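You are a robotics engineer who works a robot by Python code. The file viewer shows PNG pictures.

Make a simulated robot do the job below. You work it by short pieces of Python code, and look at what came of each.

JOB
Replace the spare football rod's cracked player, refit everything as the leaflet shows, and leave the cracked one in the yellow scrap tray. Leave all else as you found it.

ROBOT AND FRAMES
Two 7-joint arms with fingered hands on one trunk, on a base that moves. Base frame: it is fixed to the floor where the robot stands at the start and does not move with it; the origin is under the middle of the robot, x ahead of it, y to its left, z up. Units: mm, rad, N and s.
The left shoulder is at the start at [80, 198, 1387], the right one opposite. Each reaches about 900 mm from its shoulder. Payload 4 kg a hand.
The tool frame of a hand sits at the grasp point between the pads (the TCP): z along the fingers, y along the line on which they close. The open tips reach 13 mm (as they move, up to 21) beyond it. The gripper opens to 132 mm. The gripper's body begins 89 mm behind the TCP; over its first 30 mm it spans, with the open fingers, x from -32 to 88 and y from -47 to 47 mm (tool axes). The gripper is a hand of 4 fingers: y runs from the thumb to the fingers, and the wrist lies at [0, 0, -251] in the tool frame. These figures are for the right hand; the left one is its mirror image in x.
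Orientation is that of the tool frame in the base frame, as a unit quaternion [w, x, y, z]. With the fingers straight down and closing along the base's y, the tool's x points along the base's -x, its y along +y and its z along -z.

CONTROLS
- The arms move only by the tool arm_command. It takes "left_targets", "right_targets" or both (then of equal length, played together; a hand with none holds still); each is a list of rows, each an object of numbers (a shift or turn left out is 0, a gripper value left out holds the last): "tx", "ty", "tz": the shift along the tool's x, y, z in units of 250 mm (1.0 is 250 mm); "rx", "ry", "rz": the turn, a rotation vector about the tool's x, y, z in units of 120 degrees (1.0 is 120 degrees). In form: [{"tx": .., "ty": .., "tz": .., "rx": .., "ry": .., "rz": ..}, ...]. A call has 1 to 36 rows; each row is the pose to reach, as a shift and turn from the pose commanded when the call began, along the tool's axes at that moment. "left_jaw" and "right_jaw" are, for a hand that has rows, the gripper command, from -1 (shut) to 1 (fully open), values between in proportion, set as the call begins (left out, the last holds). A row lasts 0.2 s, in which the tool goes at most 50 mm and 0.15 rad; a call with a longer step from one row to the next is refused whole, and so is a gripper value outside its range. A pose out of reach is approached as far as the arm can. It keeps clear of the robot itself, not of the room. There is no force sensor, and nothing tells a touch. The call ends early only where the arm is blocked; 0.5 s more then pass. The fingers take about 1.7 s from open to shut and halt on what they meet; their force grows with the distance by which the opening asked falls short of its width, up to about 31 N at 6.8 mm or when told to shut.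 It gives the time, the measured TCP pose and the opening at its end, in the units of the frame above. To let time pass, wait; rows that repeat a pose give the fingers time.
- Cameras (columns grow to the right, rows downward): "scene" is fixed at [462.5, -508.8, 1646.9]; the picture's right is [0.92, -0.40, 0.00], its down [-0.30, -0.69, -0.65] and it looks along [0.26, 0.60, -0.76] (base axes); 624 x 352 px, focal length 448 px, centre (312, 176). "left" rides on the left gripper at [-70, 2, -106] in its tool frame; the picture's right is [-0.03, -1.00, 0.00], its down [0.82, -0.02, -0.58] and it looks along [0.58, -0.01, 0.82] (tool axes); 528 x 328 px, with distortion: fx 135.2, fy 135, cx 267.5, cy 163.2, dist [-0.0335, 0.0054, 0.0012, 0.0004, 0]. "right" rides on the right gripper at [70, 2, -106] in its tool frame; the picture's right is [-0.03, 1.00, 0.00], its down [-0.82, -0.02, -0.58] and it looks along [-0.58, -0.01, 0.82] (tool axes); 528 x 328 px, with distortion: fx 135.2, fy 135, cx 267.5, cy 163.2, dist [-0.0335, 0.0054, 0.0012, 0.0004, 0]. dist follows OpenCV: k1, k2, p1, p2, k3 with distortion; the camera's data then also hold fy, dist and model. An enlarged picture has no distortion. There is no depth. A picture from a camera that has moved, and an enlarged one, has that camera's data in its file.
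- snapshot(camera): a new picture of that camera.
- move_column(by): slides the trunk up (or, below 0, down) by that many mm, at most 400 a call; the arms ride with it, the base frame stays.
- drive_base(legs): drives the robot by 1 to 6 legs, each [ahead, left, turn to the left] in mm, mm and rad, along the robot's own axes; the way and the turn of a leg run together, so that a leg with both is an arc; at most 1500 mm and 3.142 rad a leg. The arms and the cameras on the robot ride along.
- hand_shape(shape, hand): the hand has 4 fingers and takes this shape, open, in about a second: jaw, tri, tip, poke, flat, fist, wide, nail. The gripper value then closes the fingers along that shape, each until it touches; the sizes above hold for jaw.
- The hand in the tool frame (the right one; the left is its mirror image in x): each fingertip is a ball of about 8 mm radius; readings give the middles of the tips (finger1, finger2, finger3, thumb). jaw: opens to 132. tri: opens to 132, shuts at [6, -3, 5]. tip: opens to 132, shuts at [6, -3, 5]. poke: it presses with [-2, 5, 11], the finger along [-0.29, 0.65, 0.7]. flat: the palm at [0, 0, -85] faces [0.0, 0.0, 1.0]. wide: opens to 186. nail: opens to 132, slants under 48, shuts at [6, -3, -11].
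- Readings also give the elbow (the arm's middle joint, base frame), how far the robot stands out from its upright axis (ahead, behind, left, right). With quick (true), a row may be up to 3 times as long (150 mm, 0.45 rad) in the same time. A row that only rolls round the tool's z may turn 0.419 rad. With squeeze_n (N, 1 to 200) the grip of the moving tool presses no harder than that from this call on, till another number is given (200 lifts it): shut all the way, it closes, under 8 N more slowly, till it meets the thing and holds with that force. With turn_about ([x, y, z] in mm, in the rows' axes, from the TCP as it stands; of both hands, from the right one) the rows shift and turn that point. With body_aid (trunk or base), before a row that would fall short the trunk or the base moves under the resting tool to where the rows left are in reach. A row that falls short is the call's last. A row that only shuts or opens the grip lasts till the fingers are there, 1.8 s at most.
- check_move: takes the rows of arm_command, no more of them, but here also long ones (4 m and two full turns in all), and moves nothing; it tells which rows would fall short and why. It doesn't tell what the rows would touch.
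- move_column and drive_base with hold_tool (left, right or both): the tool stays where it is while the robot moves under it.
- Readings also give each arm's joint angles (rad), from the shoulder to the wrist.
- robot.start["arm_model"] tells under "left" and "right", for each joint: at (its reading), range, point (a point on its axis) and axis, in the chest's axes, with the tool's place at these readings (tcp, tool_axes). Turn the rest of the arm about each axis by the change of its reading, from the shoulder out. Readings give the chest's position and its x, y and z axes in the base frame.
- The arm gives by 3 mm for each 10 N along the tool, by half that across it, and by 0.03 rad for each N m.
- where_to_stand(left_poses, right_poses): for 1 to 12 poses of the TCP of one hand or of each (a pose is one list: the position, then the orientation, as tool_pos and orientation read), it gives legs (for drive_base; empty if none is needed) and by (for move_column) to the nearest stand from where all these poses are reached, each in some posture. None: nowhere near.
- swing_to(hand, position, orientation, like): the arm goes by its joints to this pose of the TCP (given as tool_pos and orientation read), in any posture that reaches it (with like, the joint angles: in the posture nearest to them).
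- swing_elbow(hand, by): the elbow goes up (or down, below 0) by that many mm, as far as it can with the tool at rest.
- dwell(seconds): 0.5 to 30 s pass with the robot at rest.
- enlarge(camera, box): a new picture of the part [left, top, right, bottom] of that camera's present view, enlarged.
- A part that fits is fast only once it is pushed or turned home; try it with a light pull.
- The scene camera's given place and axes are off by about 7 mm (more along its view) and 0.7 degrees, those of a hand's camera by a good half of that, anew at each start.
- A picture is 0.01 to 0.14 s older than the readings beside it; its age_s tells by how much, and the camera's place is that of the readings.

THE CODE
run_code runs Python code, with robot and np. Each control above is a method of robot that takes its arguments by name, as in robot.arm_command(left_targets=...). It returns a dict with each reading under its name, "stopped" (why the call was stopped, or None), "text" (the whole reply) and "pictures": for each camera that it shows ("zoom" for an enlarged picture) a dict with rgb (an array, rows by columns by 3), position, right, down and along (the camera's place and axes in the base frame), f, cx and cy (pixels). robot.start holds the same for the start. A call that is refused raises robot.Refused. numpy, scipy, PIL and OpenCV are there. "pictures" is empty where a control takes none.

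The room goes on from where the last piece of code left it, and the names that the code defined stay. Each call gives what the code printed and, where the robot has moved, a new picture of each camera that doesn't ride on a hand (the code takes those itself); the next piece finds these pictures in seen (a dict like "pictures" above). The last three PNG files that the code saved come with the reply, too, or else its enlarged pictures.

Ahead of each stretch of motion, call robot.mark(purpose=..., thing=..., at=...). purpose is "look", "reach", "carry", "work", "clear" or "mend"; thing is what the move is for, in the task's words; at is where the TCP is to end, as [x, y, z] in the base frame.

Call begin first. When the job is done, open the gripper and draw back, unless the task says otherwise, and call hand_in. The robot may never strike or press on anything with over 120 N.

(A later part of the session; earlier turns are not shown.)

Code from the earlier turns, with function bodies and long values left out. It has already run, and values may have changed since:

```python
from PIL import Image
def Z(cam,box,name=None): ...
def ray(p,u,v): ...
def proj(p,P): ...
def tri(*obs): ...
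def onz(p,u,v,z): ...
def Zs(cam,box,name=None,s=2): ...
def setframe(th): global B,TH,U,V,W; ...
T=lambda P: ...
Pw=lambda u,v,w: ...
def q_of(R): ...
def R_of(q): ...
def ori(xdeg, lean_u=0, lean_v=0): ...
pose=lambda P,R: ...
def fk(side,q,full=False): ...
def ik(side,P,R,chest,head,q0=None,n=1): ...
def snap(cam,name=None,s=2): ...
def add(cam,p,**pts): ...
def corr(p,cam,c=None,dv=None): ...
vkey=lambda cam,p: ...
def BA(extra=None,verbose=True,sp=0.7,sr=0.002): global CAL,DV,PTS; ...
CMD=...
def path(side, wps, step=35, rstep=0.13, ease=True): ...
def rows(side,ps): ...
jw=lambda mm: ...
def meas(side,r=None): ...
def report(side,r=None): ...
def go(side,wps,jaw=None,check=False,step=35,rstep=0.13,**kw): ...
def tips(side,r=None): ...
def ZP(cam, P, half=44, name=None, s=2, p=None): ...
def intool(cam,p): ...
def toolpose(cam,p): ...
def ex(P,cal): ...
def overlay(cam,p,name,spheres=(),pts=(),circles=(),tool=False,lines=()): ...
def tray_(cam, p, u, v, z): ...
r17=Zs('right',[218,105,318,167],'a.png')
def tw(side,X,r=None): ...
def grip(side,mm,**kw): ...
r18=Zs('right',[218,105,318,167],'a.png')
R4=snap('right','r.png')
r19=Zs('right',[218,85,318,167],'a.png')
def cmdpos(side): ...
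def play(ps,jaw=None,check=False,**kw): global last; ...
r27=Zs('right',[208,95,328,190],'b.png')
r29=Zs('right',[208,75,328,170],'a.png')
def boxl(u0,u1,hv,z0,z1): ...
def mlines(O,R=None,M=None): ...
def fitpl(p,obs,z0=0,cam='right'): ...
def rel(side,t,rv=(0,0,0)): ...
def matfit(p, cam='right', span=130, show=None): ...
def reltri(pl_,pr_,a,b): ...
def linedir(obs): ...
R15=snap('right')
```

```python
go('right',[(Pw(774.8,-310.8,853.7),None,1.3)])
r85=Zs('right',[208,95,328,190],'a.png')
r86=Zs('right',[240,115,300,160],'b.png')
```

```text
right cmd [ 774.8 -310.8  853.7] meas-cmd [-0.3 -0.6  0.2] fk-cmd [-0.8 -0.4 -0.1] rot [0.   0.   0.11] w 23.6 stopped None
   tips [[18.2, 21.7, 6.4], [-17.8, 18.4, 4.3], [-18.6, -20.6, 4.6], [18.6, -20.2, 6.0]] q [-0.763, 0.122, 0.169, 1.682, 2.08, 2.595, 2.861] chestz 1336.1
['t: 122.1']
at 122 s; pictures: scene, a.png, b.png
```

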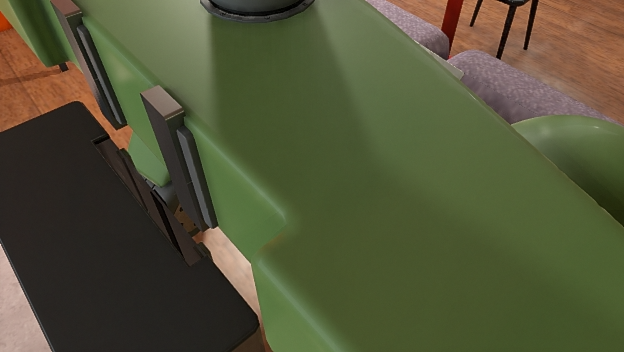

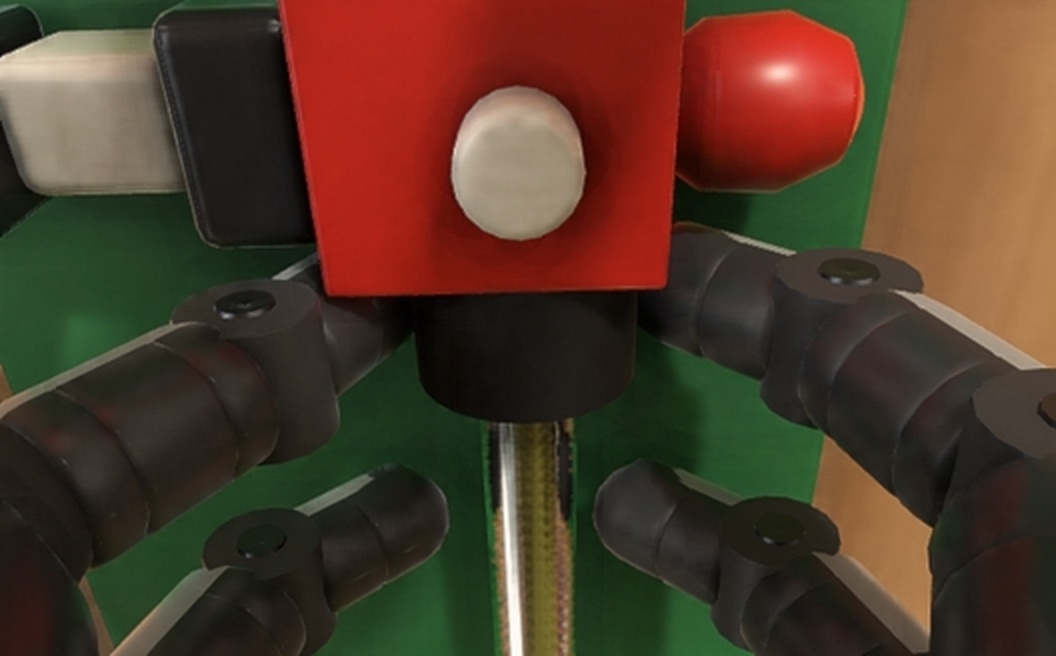

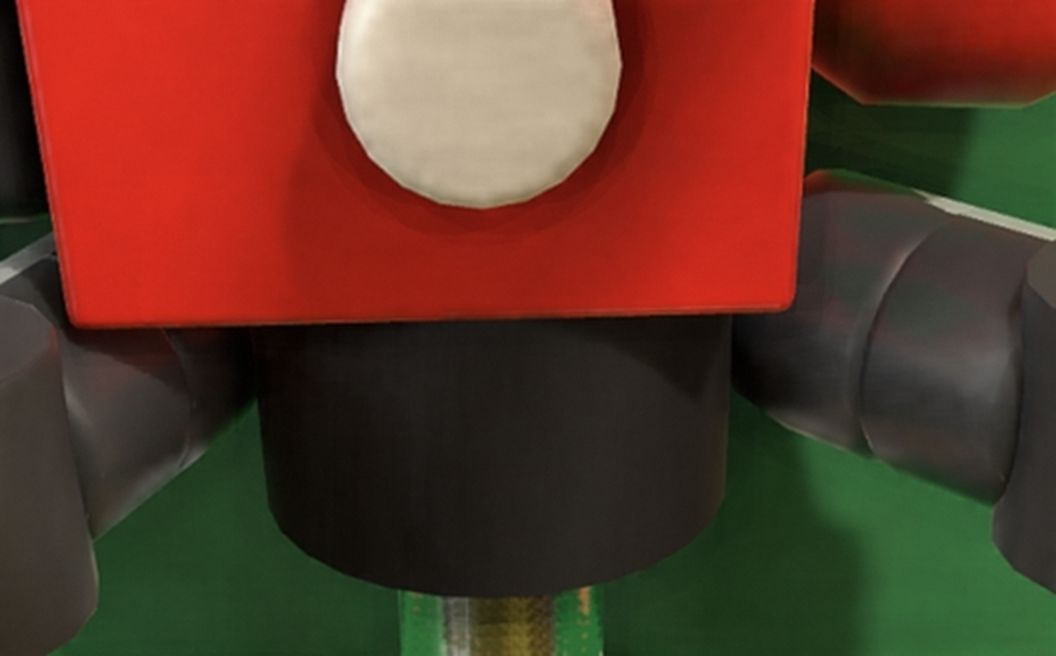

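```python
robot.mark(purpose='clear',thing='buffer',at=[float(x) for x in Pw(775,-318,885)])
grip('right',44)
r87=Zs('right',[208,95,328,190],'a.png')
print('face',tray_('right',r87,500,292,-10),'buffer end',tray_('right',r87,525,423,-9.5))
print('buffer length (held off rod)',tray_('right',r29,516,545,-9.5),tray_('right',r29,516,409,-9.5))
```

```text
right cmd [ 774.8 -310.8  853.7] meas-cmd [-0.3 -0.2  0.3] fk-cmd [-0.8 -0.3 -0.2] rot [0.   0.   0.11] w 44.3 stopped None
   tips [[18.1, 30.4, 5.0], [-18.1, 29.8, 5.0], [-18.1, -28.4, 4.9], [18.7, -30.2, 5.4]] q [-0.763, 0.122, 0.169, 1.682, 2.08, 2.595, 2.862] chestz 1336.1
['t: 123.6']
face [ 25.1  -2.  -10. ] buffer end [ 7.2  0.4 -9.5]
buffer length (held off rod) [ 9.6 -0.7 -9.5] [27.5 -0.1 -9.5]
at 124 s; pictures: scene, a.png
```

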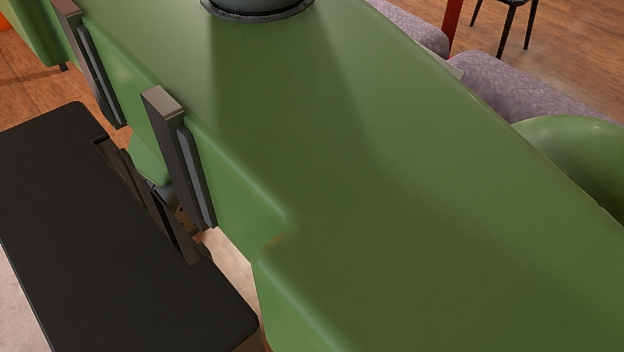

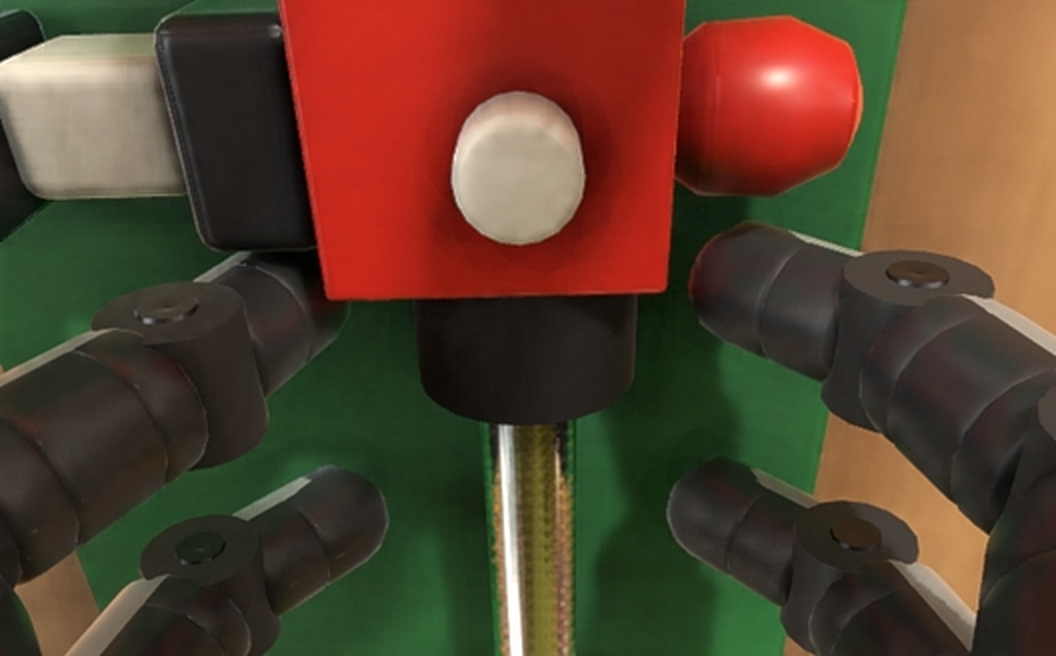

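```python
robot.mark(purpose='reach',thing='cap',at=[float(x) for x in Pw(795,-676,848.8)])
go('right',[(Pw(775,-315,868),None,15),(Pw(776,-330,886),None,25),(Pw(794,-660,885),None,42),(Pw(795,-676,872),None,21),(Pw(795,-676,849),None,12)],jaw=jw(41))
r88=Zs('right',[218,105,318,167],'a.png');Image.fromarray(r17['rgb']).save('b.png')
```

```text
right cmd [ 795. -676.  849.] meas-cmd [-1.7 -1.8  0.6] fk-cmd [-1.6 -1.4  2. ] rot [ 0.07 -0.09  0.11] w 41.4 stopped None
   tips [[17.7, 28.1, 4.8], [-17.6, 27.7, 5.4], [-17.6, -27.2, 4.7], [18.9, -29.5, 5.4]] q [0.295, -0.288, 0.471, 1.784, 2.096, 2.578, 1.819] chestz 1337.5
['t: 127.4']
at 127 s; pictures: scene, a.png, b.png
```

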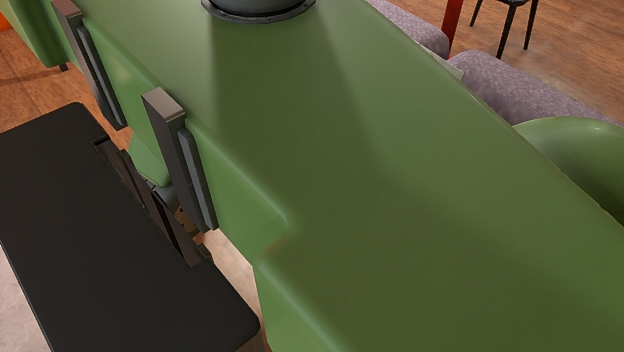

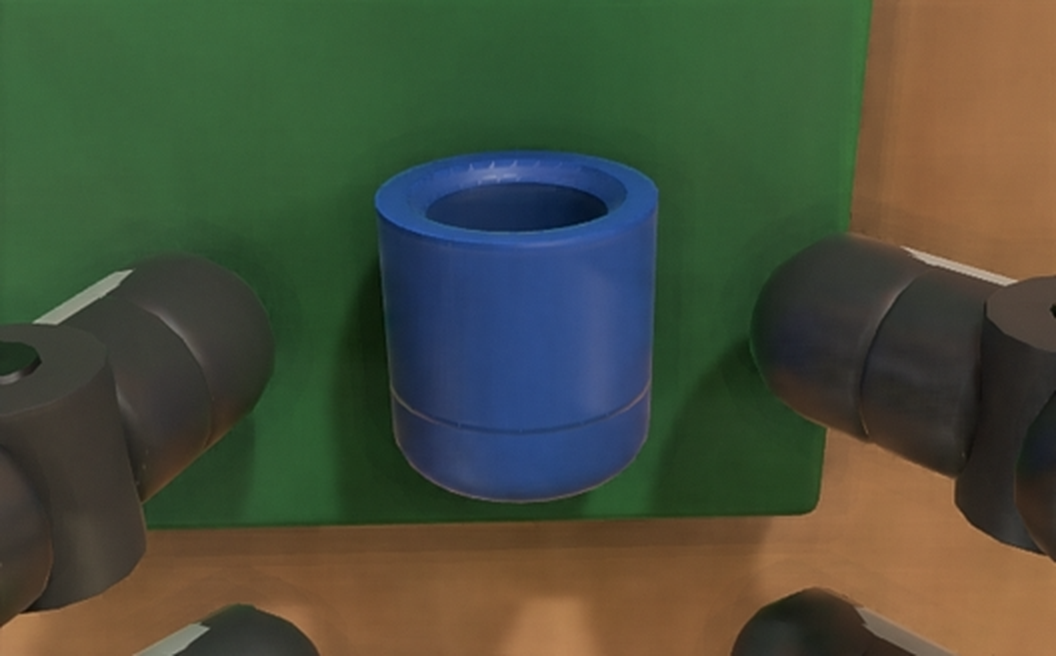

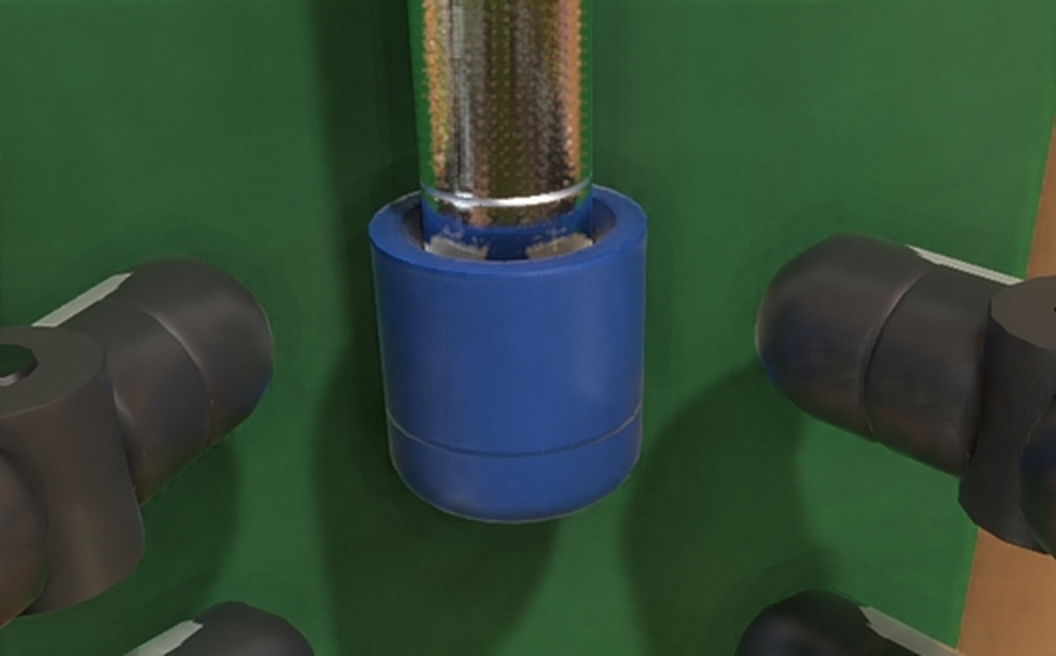

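```python
grip('right',13,squeeze_n=31)
r89=Zs('right',[218,105,318,167],'b.png')
robot.mark(purpose='carry',thing='cap to the end of the rod',at=[float(x) for x in Pw(775.5,-612,853)])
go('right',[(Pw(795,-675,854),None,2.6),(Pw(779,-635,856),None,22),(Pw(775.5,-616,853),None,10)])
r90=Zs('right',[218,85,318,167],'a.png');Image.fromarray(r19['rgb']).save('c.png')
R16=snap('right');print(matfit(R16,span=90),matfit(R4,span=90))
```

```text
right cmd [ 795. -676.  849.] meas-cmd [-1.6 -1.7  0.6] fk-cmd [-1.6 -0.6  2. ] rot [ 0.07 -0.09  0.11] w 18.6 stopped None
   tips [[17.8, 15.6, 4.3], [-17.8, 4.9, 0.4], [-18.3, -4.8, 0.3], [18.8, -14.7, 3.6]] q [0.295, -0.288, 0.471, 1.784, 2.098, 2.58, 1.819] chestz 1337.5
['t: 128.7']
right cmd [ 775.5 -616.   853. ] meas-cmd [-1.   1.   0.8] fk-cmd [-1.2  1.9  2.1] rot [0.   0.   0.11] w 17.4 stopped None
   tips [[17.8, 15.6, 4.3], [-17.8, 4.9, 0.4], [-18.1, -6.6, -0.4], [18.8, -14.7, 3.6]] q [0.099, -0.368, 0.454, 1.899, 2.063, 2.62, 1.981] chestz 1337.5
['t: 130.4']
('tool u,z', array([776.13, 853.42]), 'yaw mrad', np.float64(2.3), 'n', [37, 30], 'rms', np.float64(0.09), 'read', array([ 775.4, -614.4,  853.9])) ('tool u,z', array([776.29, 854.92]), 'yaw mrad', np.float64(1.7), 'n', [37, 30], 'rms', np.float64(0.14), 'read', array([ 775.4, -581.9,  855.2]))
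at 130 s; pictures: scene, b.png, a.png, c.png
```

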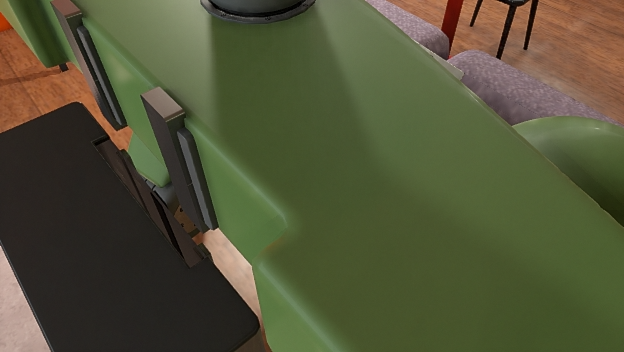

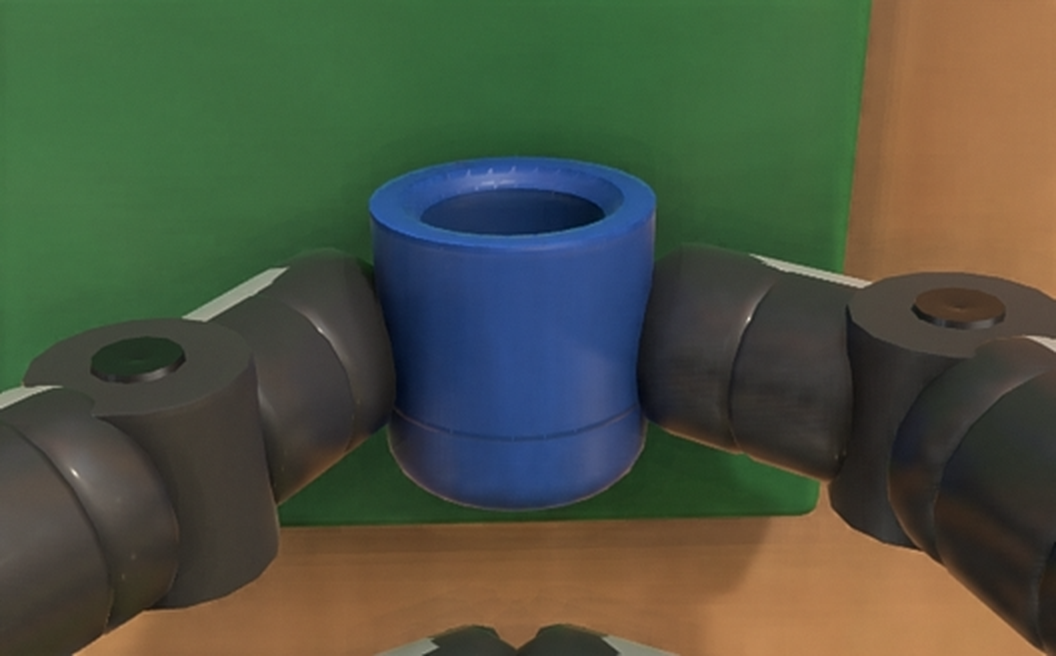

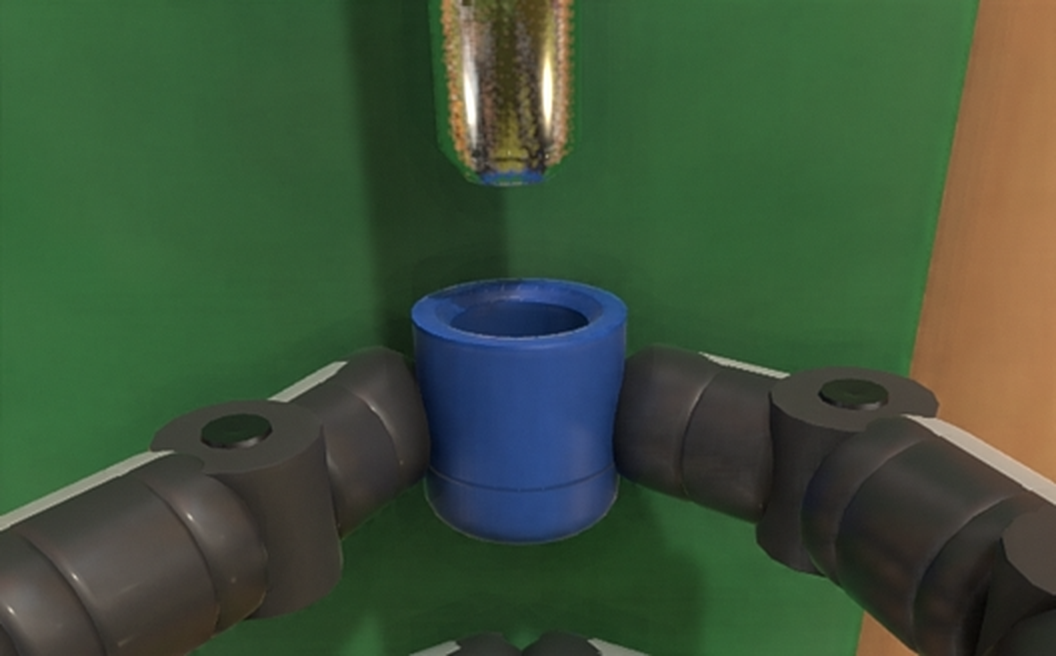

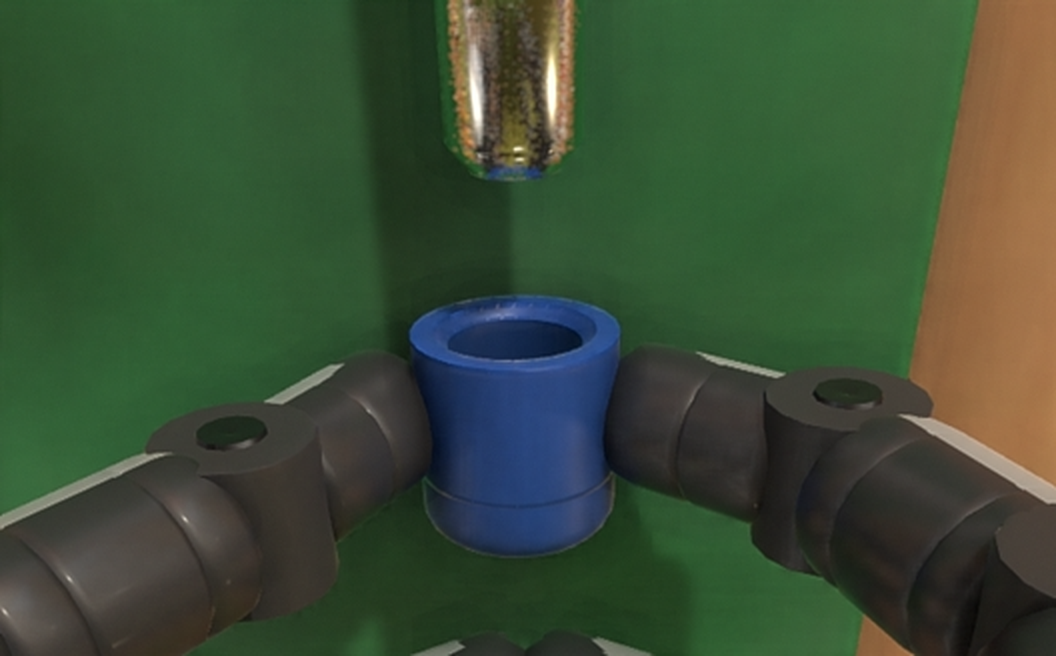

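```python
robot.mark(purpose='work',thing='cap: press it on till it clicks',at=[float(x) for x in Pw(774.7,-584,853.1)])
go('right',[(Pw(774.7,-608,853.1),None,8),(Pw(774.7,-584.5,853.1),None,3)])
r91=Zs('right',[218,105,318,167],'a.png');Image.fromarray(r18['rgb']).save('b.png')
```

```text
right cmd [ 774.7 -584.5  853.1] meas-cmd [-1.3 -2.5  0.2] fk-cmd [-1.4 -2.7  1. ] rot [-0.02 -0.16  0.11] w 17.1 stopped None
   tips [[17.8, 15.6, 4.3], [-18.0, 5.1, 0.8], [-18.1, -6.5, 1.1], [18.8, -14.7, 3.6]] q [-0.007, -0.363, 0.435, 1.918, 2.051, 2.628, 2.079] chestz 1336.3
['t: 132.9']
at 133 s; pictures: scene, a.png, b.png
```

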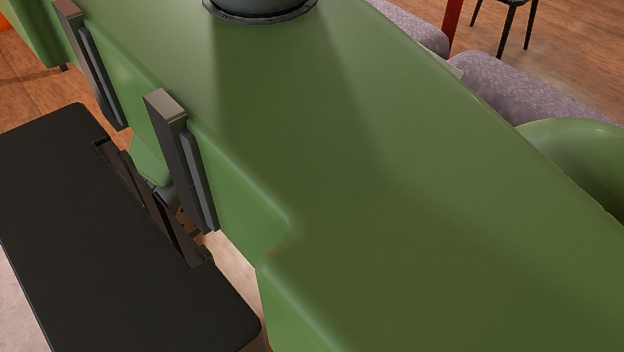

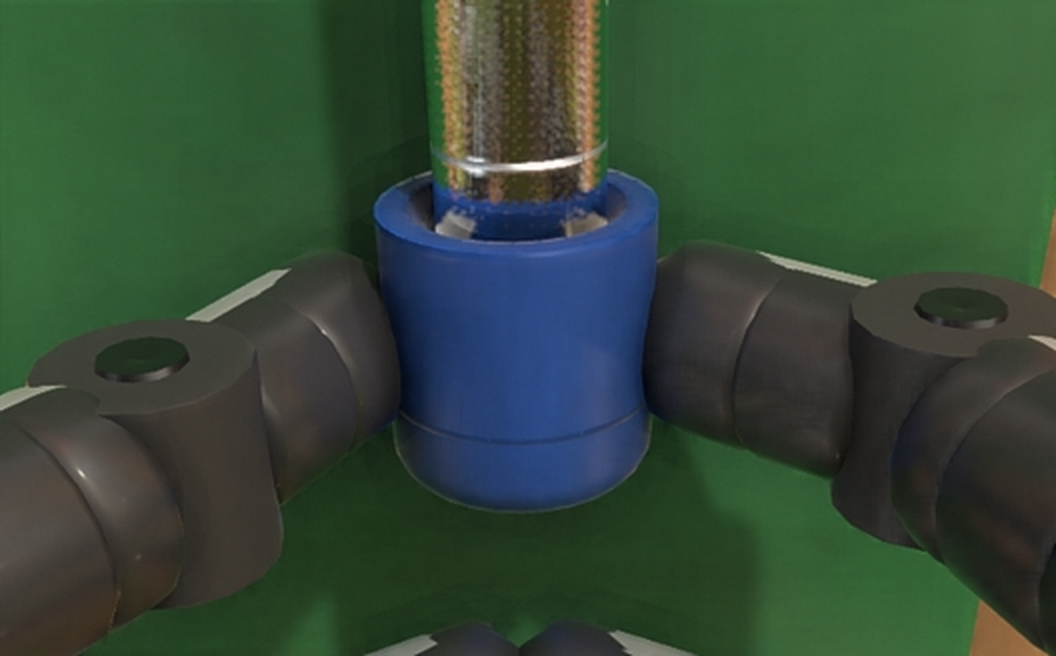

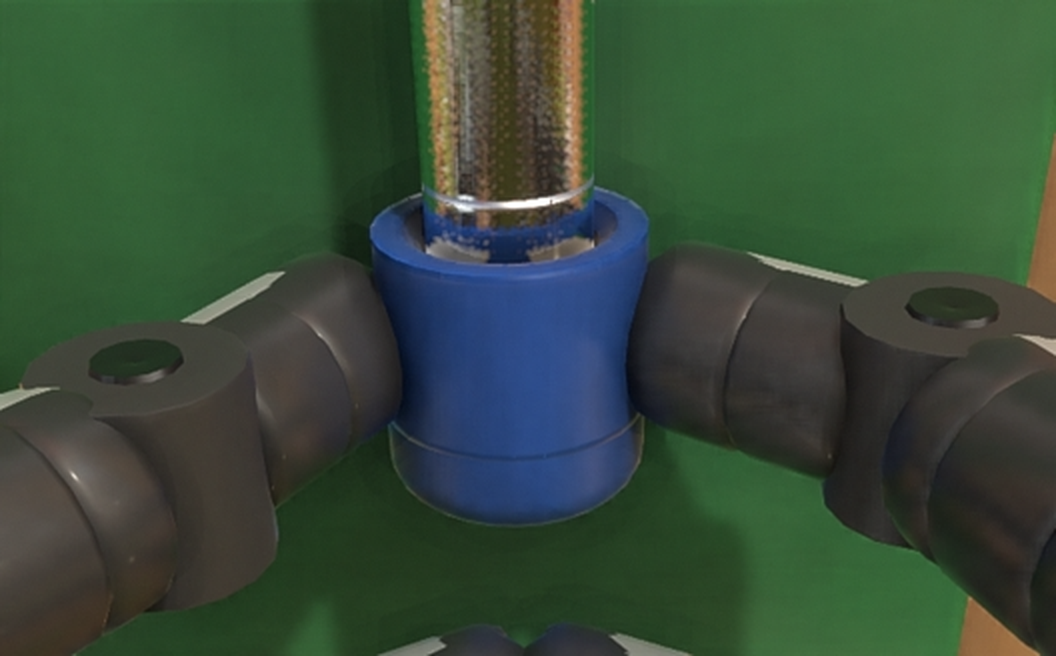

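```python
go('right',[(Pw(774.7,-581,853.1),None,1.2)])
r92=Zs('right',[218,105,318,167],'a.png')
```

```text
right cmd [ 774.7 -581.   853.1] meas-cmd [-1.2 -3.7 -0.2] fk-cmd [-1.2 -5.1  0.4] rot [-0.09 -0.07  0.11] w 17.1 stopped None
   tips [[17.8, 15.6, 4.3], [-18.0, 5.1, 0.8], [-18.1, -6.5, 1.1], [18.7, -15.0, 3.9]] q [-0.017, -0.358, 0.429, 1.918, 2.051, 2.627, 2.089] chestz 1336.3
['t: 133.8']
at 134 s; pictures: scene, a.png
```

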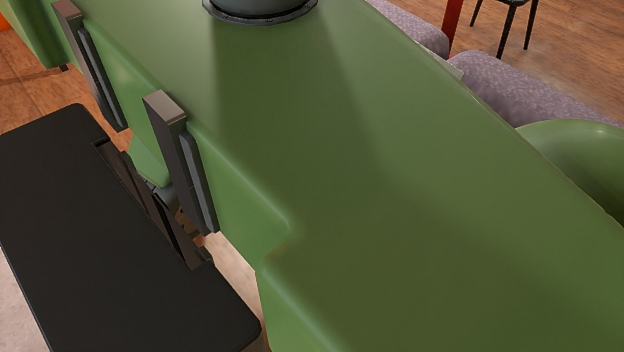

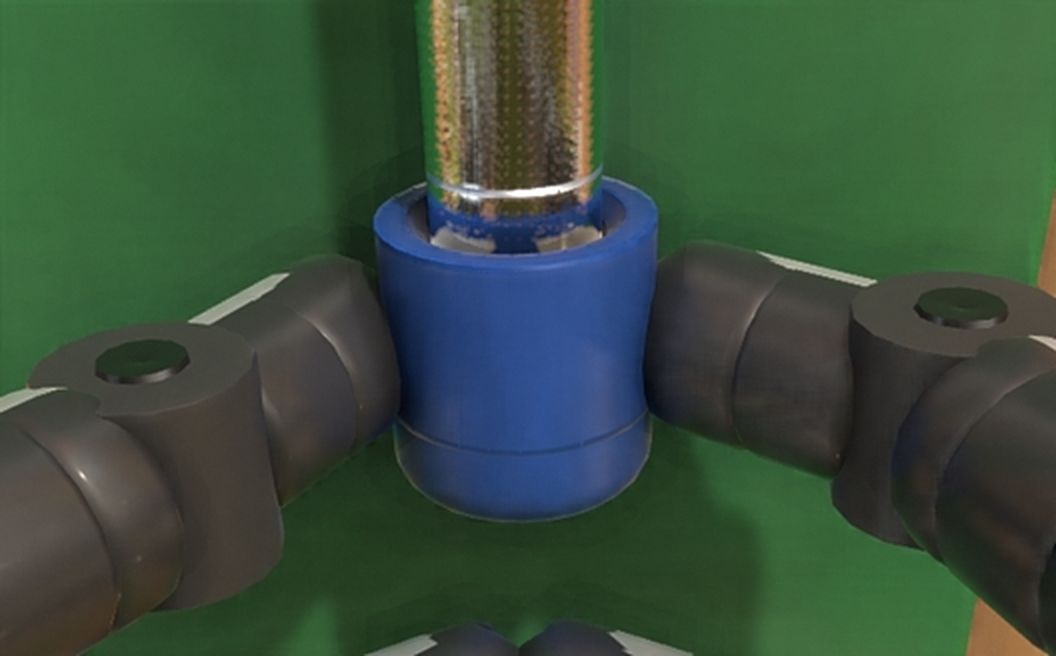

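```python
go('right',[(Pw(774.7,-587,853.1),None,2)])
r93=Zs('right',[218,105,318,167],'a.png')
```

```text
right cmd [ 774.7 -587.   853.1] meas-cmd [0.3 0.2 0.4] fk-cmd [-2.1  1.6  0.1] rot [ 0.07 -0.09  0.11] w 17.1 stopped None
   tips [[17.8, 15.6, 4.3], [-18.0, 5.1, 0.8], [-18.1, -6.5, 1.1], [19.0, -14.3, 4.0]] q [-0.002, -0.36, 0.431, 1.915, 2.058, 2.628, 2.075] chestz 1336.5
['t: 134.7']
at 135 s; pictures: scene, a.png
```

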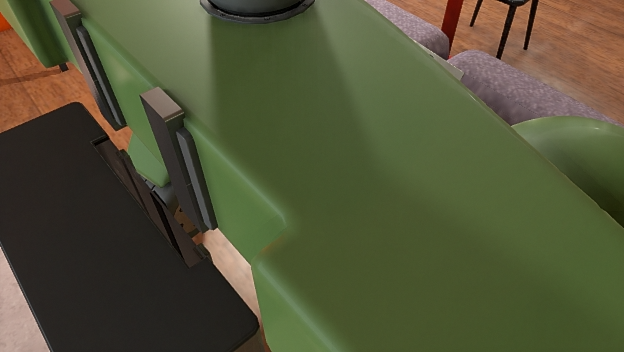

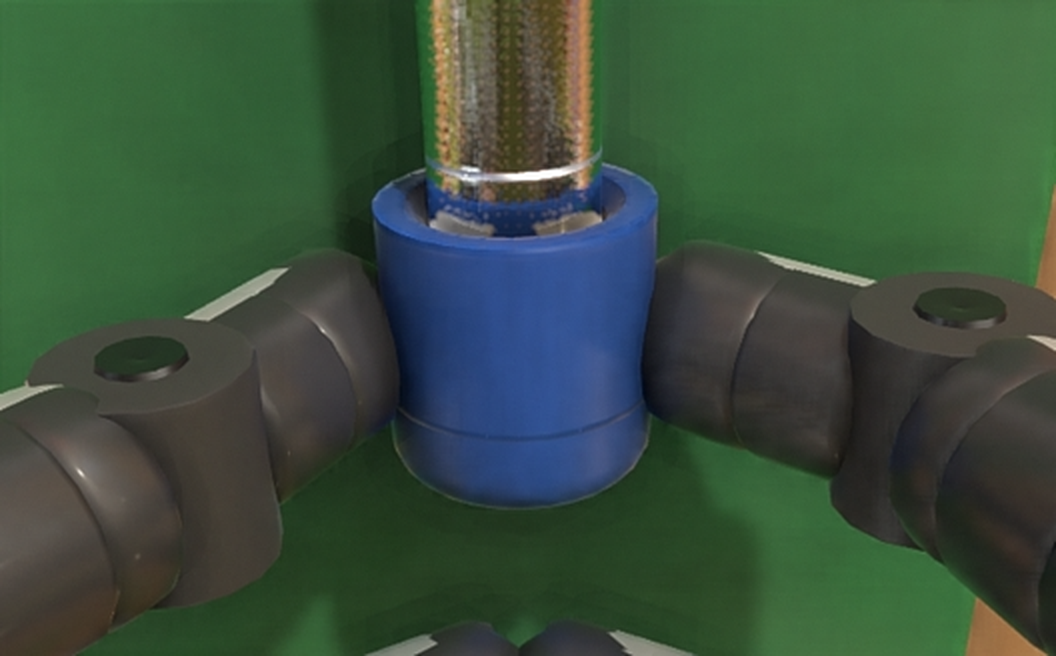

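```python
robot.mark(purpose='clear',thing='cap and rod',at=[float(x) for x in Pw(765,-590,935)])
grip('right',50)
r94=Zs('right',[218,105,318,167],'a.png')
pr=path('right',[(Pw(774.7,-588,880),None,14),(Pw(765,-590,935),None,28)])
pl=path('left',[(Pw(805,-135,930),None,8)])
play({'right':pr,'left':pl},check=True)
```

```text
right cmd [ 774.7 -587.   853.1] meas-cmd [ 0.4 -0.4  0.1] fk-cmd [-0.9  1.   0.6] rot [0.09 0.07 0.18] w 50.6 stopped None
   tips [[17.4, 31.5, 4.5], [-17.9, 30.7, 5.1], [-18.6, -32.0, 4.8], [19.2, -33.4, 5.0]] q [-0.002, -0.358, 0.431, 1.915, 2.058, 2.627, 2.075] chestz 1336.5
['t: 136.0']
every row is in reach
left fingertips at the last pose, as now bent (base frame): [[818.0, 135.0, 941.0], [784.0, 125.0, 941.0], [802.0, 64.0, 941.0], [837.0, 74.0, 941.0]]
right fingertips at the last pose, as now bent (base frame): [[926.0, -321.0, 930.0], [935.0, -356.0, 930.0], [875.0, -374.0, 930.0], [864.0, -339.0, 930.0]]
at 136 s; pictures: scene, a.png
```

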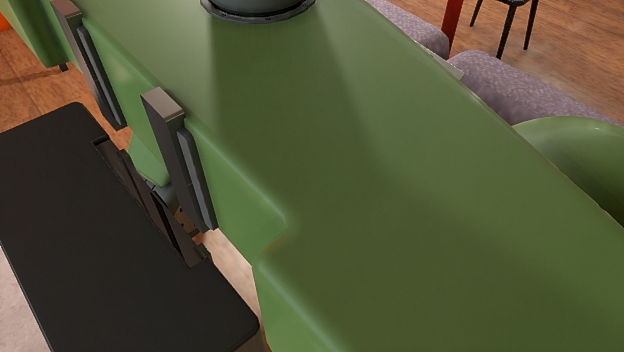

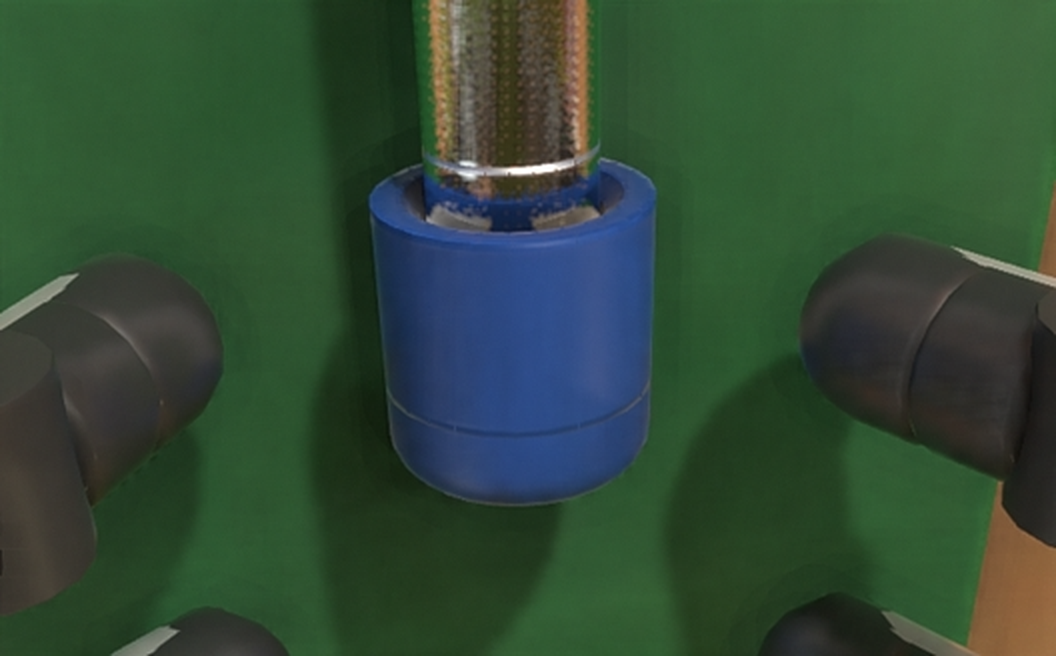

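```python
play({'right':pr,'left':pl},{'right':1.0,'left':1.0})
last=robot.move_column(by=60)
for s in CMD: CMD[s][0][2]+=60;report(s)
RF=snap('right','r.png');LF=snap('left','l.png')
lf=ZP('left',Pw(765,-280,855),44,'a.png')
```

```text
right cmd [ 765. -590.  935.] meas-cmd [ 0.3 -1.6  0.9] fk-cmd [-0.3 -0.7 -0.3] rot [0.09 0.07 0.18] w 132.1 stopped None
   tips [[18.1, 73.4, 5.1], [-17.4, 74.1, 6.2], [-17.7, -73.7, 5.9], [18.9, -73.6, 5.7]] q [0.014, -0.742, 1.155, 1.639, 1.883, 2.824, 1.887] chestz 1339.9
left cmd [ 805. -135.  930.] meas-cmd [-0.2  0.6  0.5] fk-cmd [-1.6 -0.1  0.5] rot [ 0.32 -0.16 -0.23] w 131.9 stopped None
   tips [[-17.7, 74.5, 5.0], [18.4, 74.7, 5.1], [18.4, -72.8, 5.2], [-17.4, -73.4, 5.1]] q [0.169, -0.663, 1.342, 1.281, 2.107, 2.557, -2.796] chestz 1339.9
['t: 137.4']
right cmd [ 765. -590.  995.] meas-cmd [ 1.1 -0.2  0.4] fk-cmd [ 0.3 -1.5 -0.9] rot [0.09 0.07 0.18] w 132.1 stopped None
   tips [[18.1, 73.4, 5.1], [-17.4, 74.1, 6.2], [-17.7, -73.7, 5.9], [18.9, -73.6, 5.7]] q [0.014, -0.766, 1.204, 1.616, 1.876, 2.831, 1.88] chestz 1393.4
left cmd [ 805. -135.  990.] meas-cmd [-0.8 -0.7  0.8] fk-cmd [-0.6 -0.9  0.6] rot [ 0.32 -0.16 -0.23] w 131.9 stopped None
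   tips [[-17.7, 74.5, 5.0], [18.4, 74.7, 5.1], [18.4, -72.8, 5.2], [-17.4, -73.4, 5.1]] q [0.168, -0.682, 1.388, 1.257, 2.105, 2.559, -2.796] chestz 1393.4
at 139 s; pictures: scene, r.png, l.png, a.png
```

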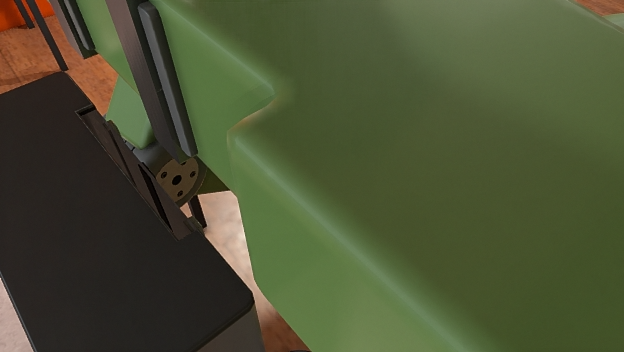

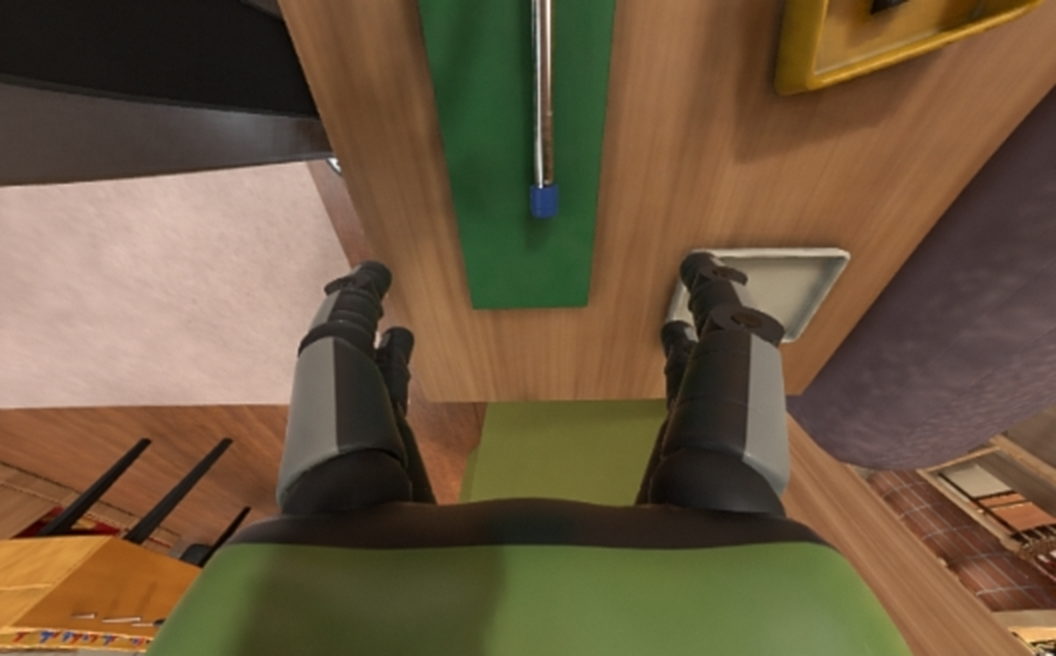

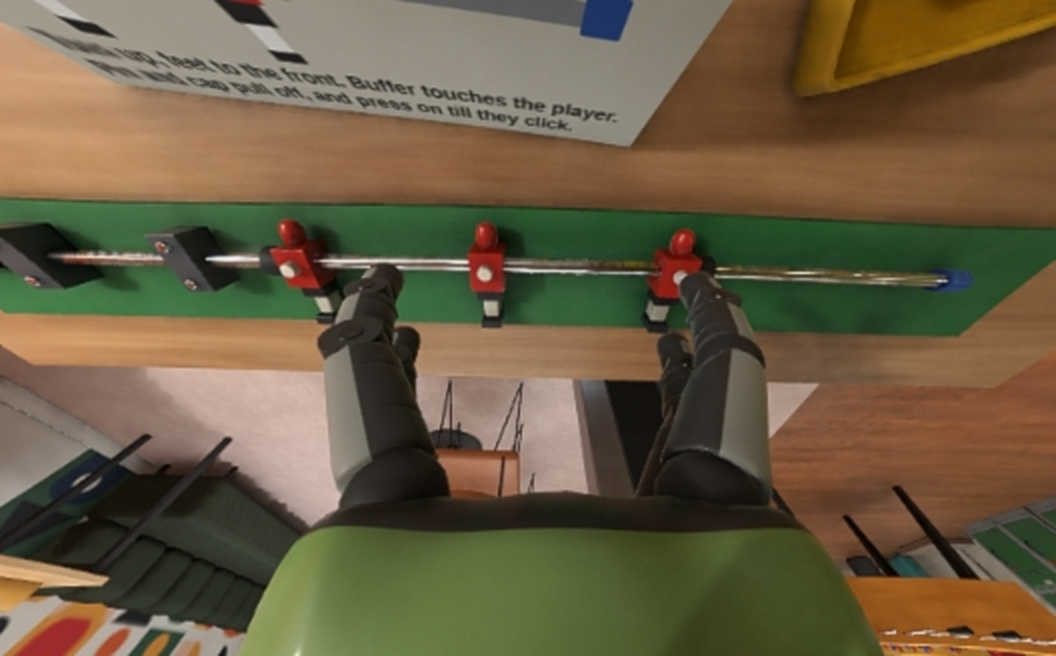

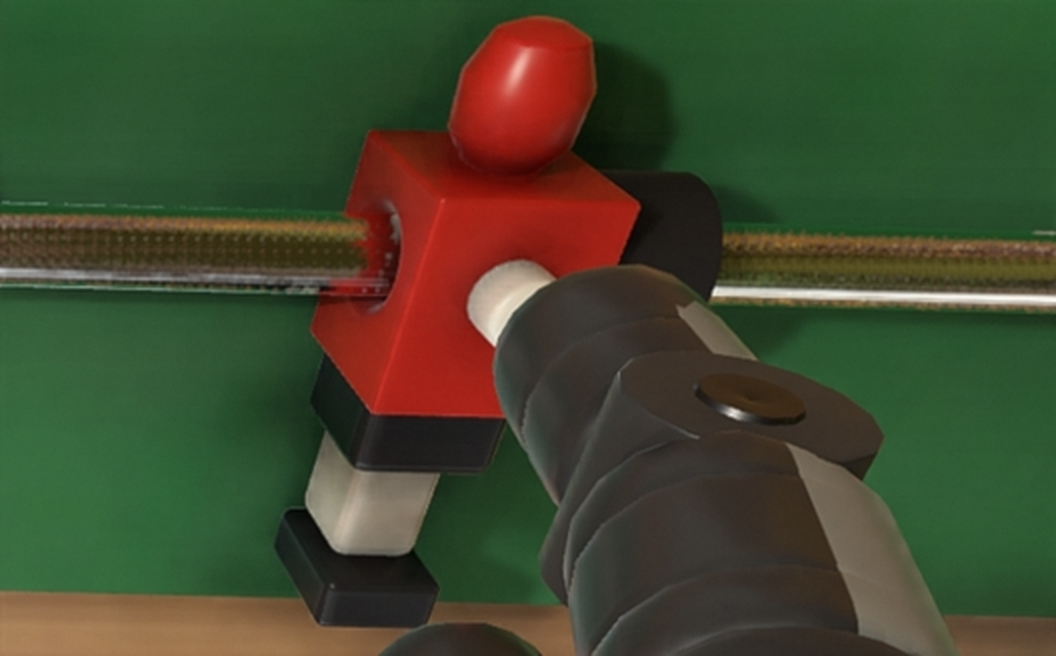

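```python
q=corr(lf,'left');A_=onz(q,640,206,864.5);ax=A_-16.4*U-15.7*W
overlay('left',lf,'a.png',circles=[(ax-17.9*V,V,14.7)],pts=[A_]);print(T(A_))
Zs('right',[380,0,528,70],'b.png');ZP('right',PTS['cap'],30,'c.png');
```

```text
[ 791.1 -285.7  864.5]
at 139 s; pictures: a.png, b.png, c.png
```

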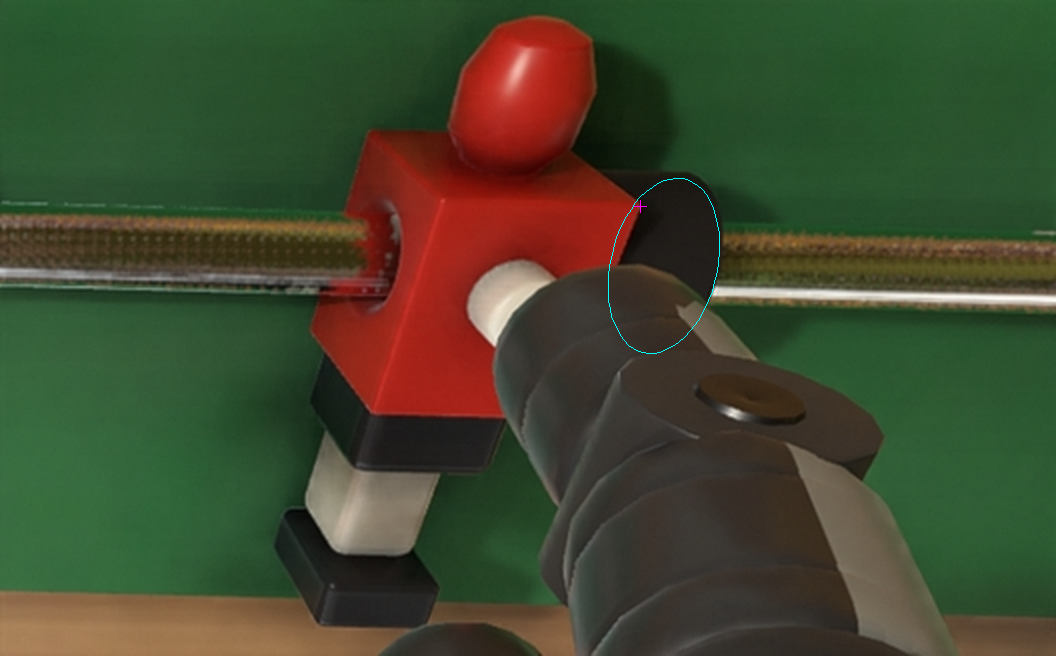

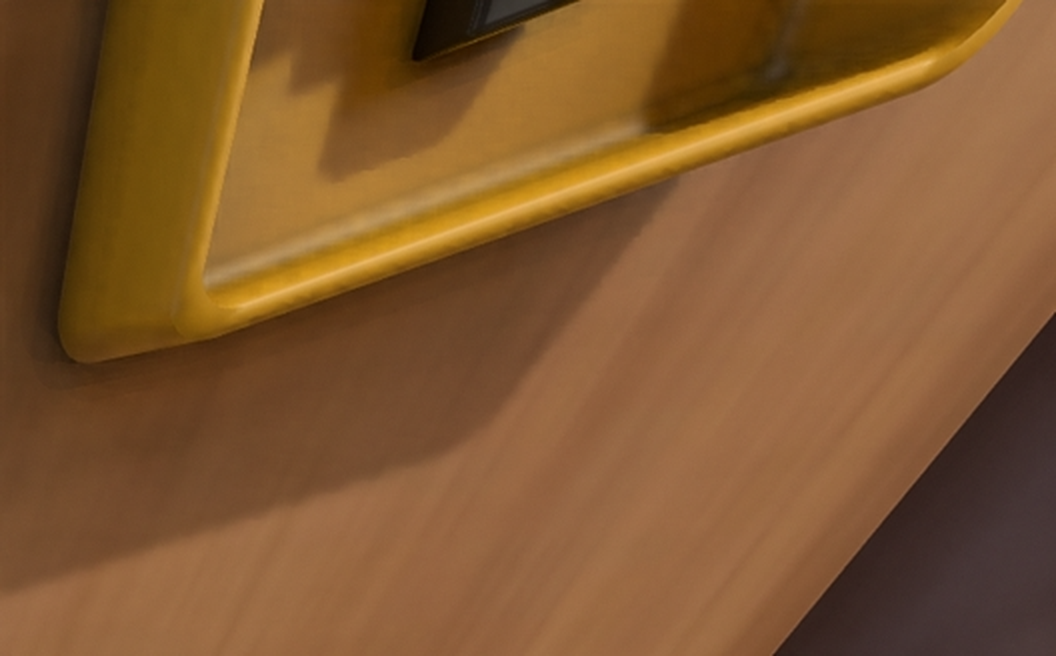

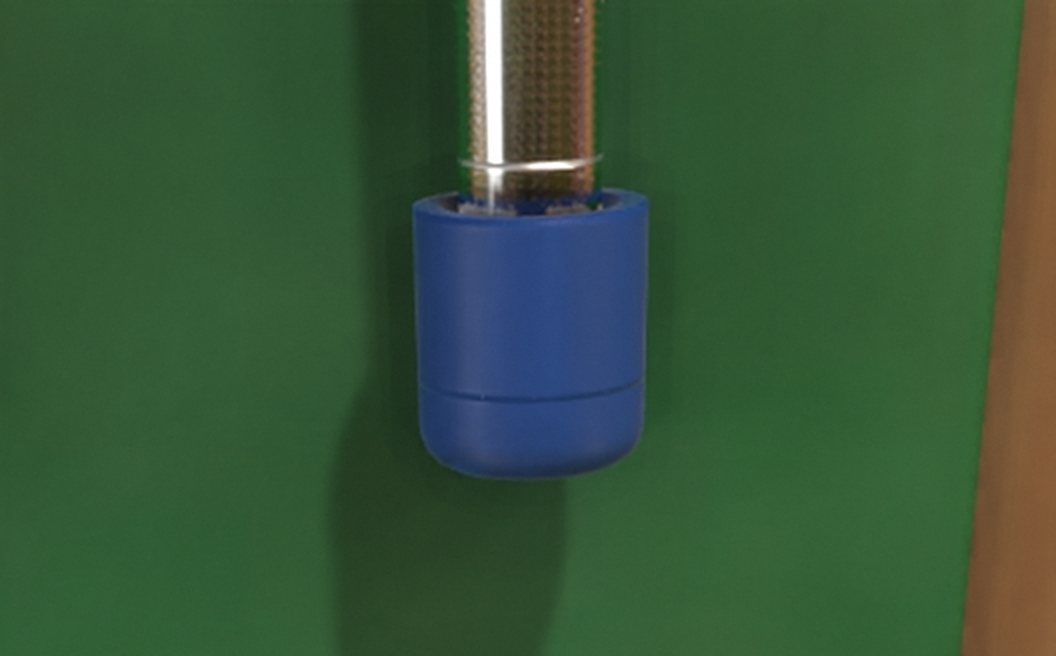

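Request:
hand_in()

```text
Handed in.
```

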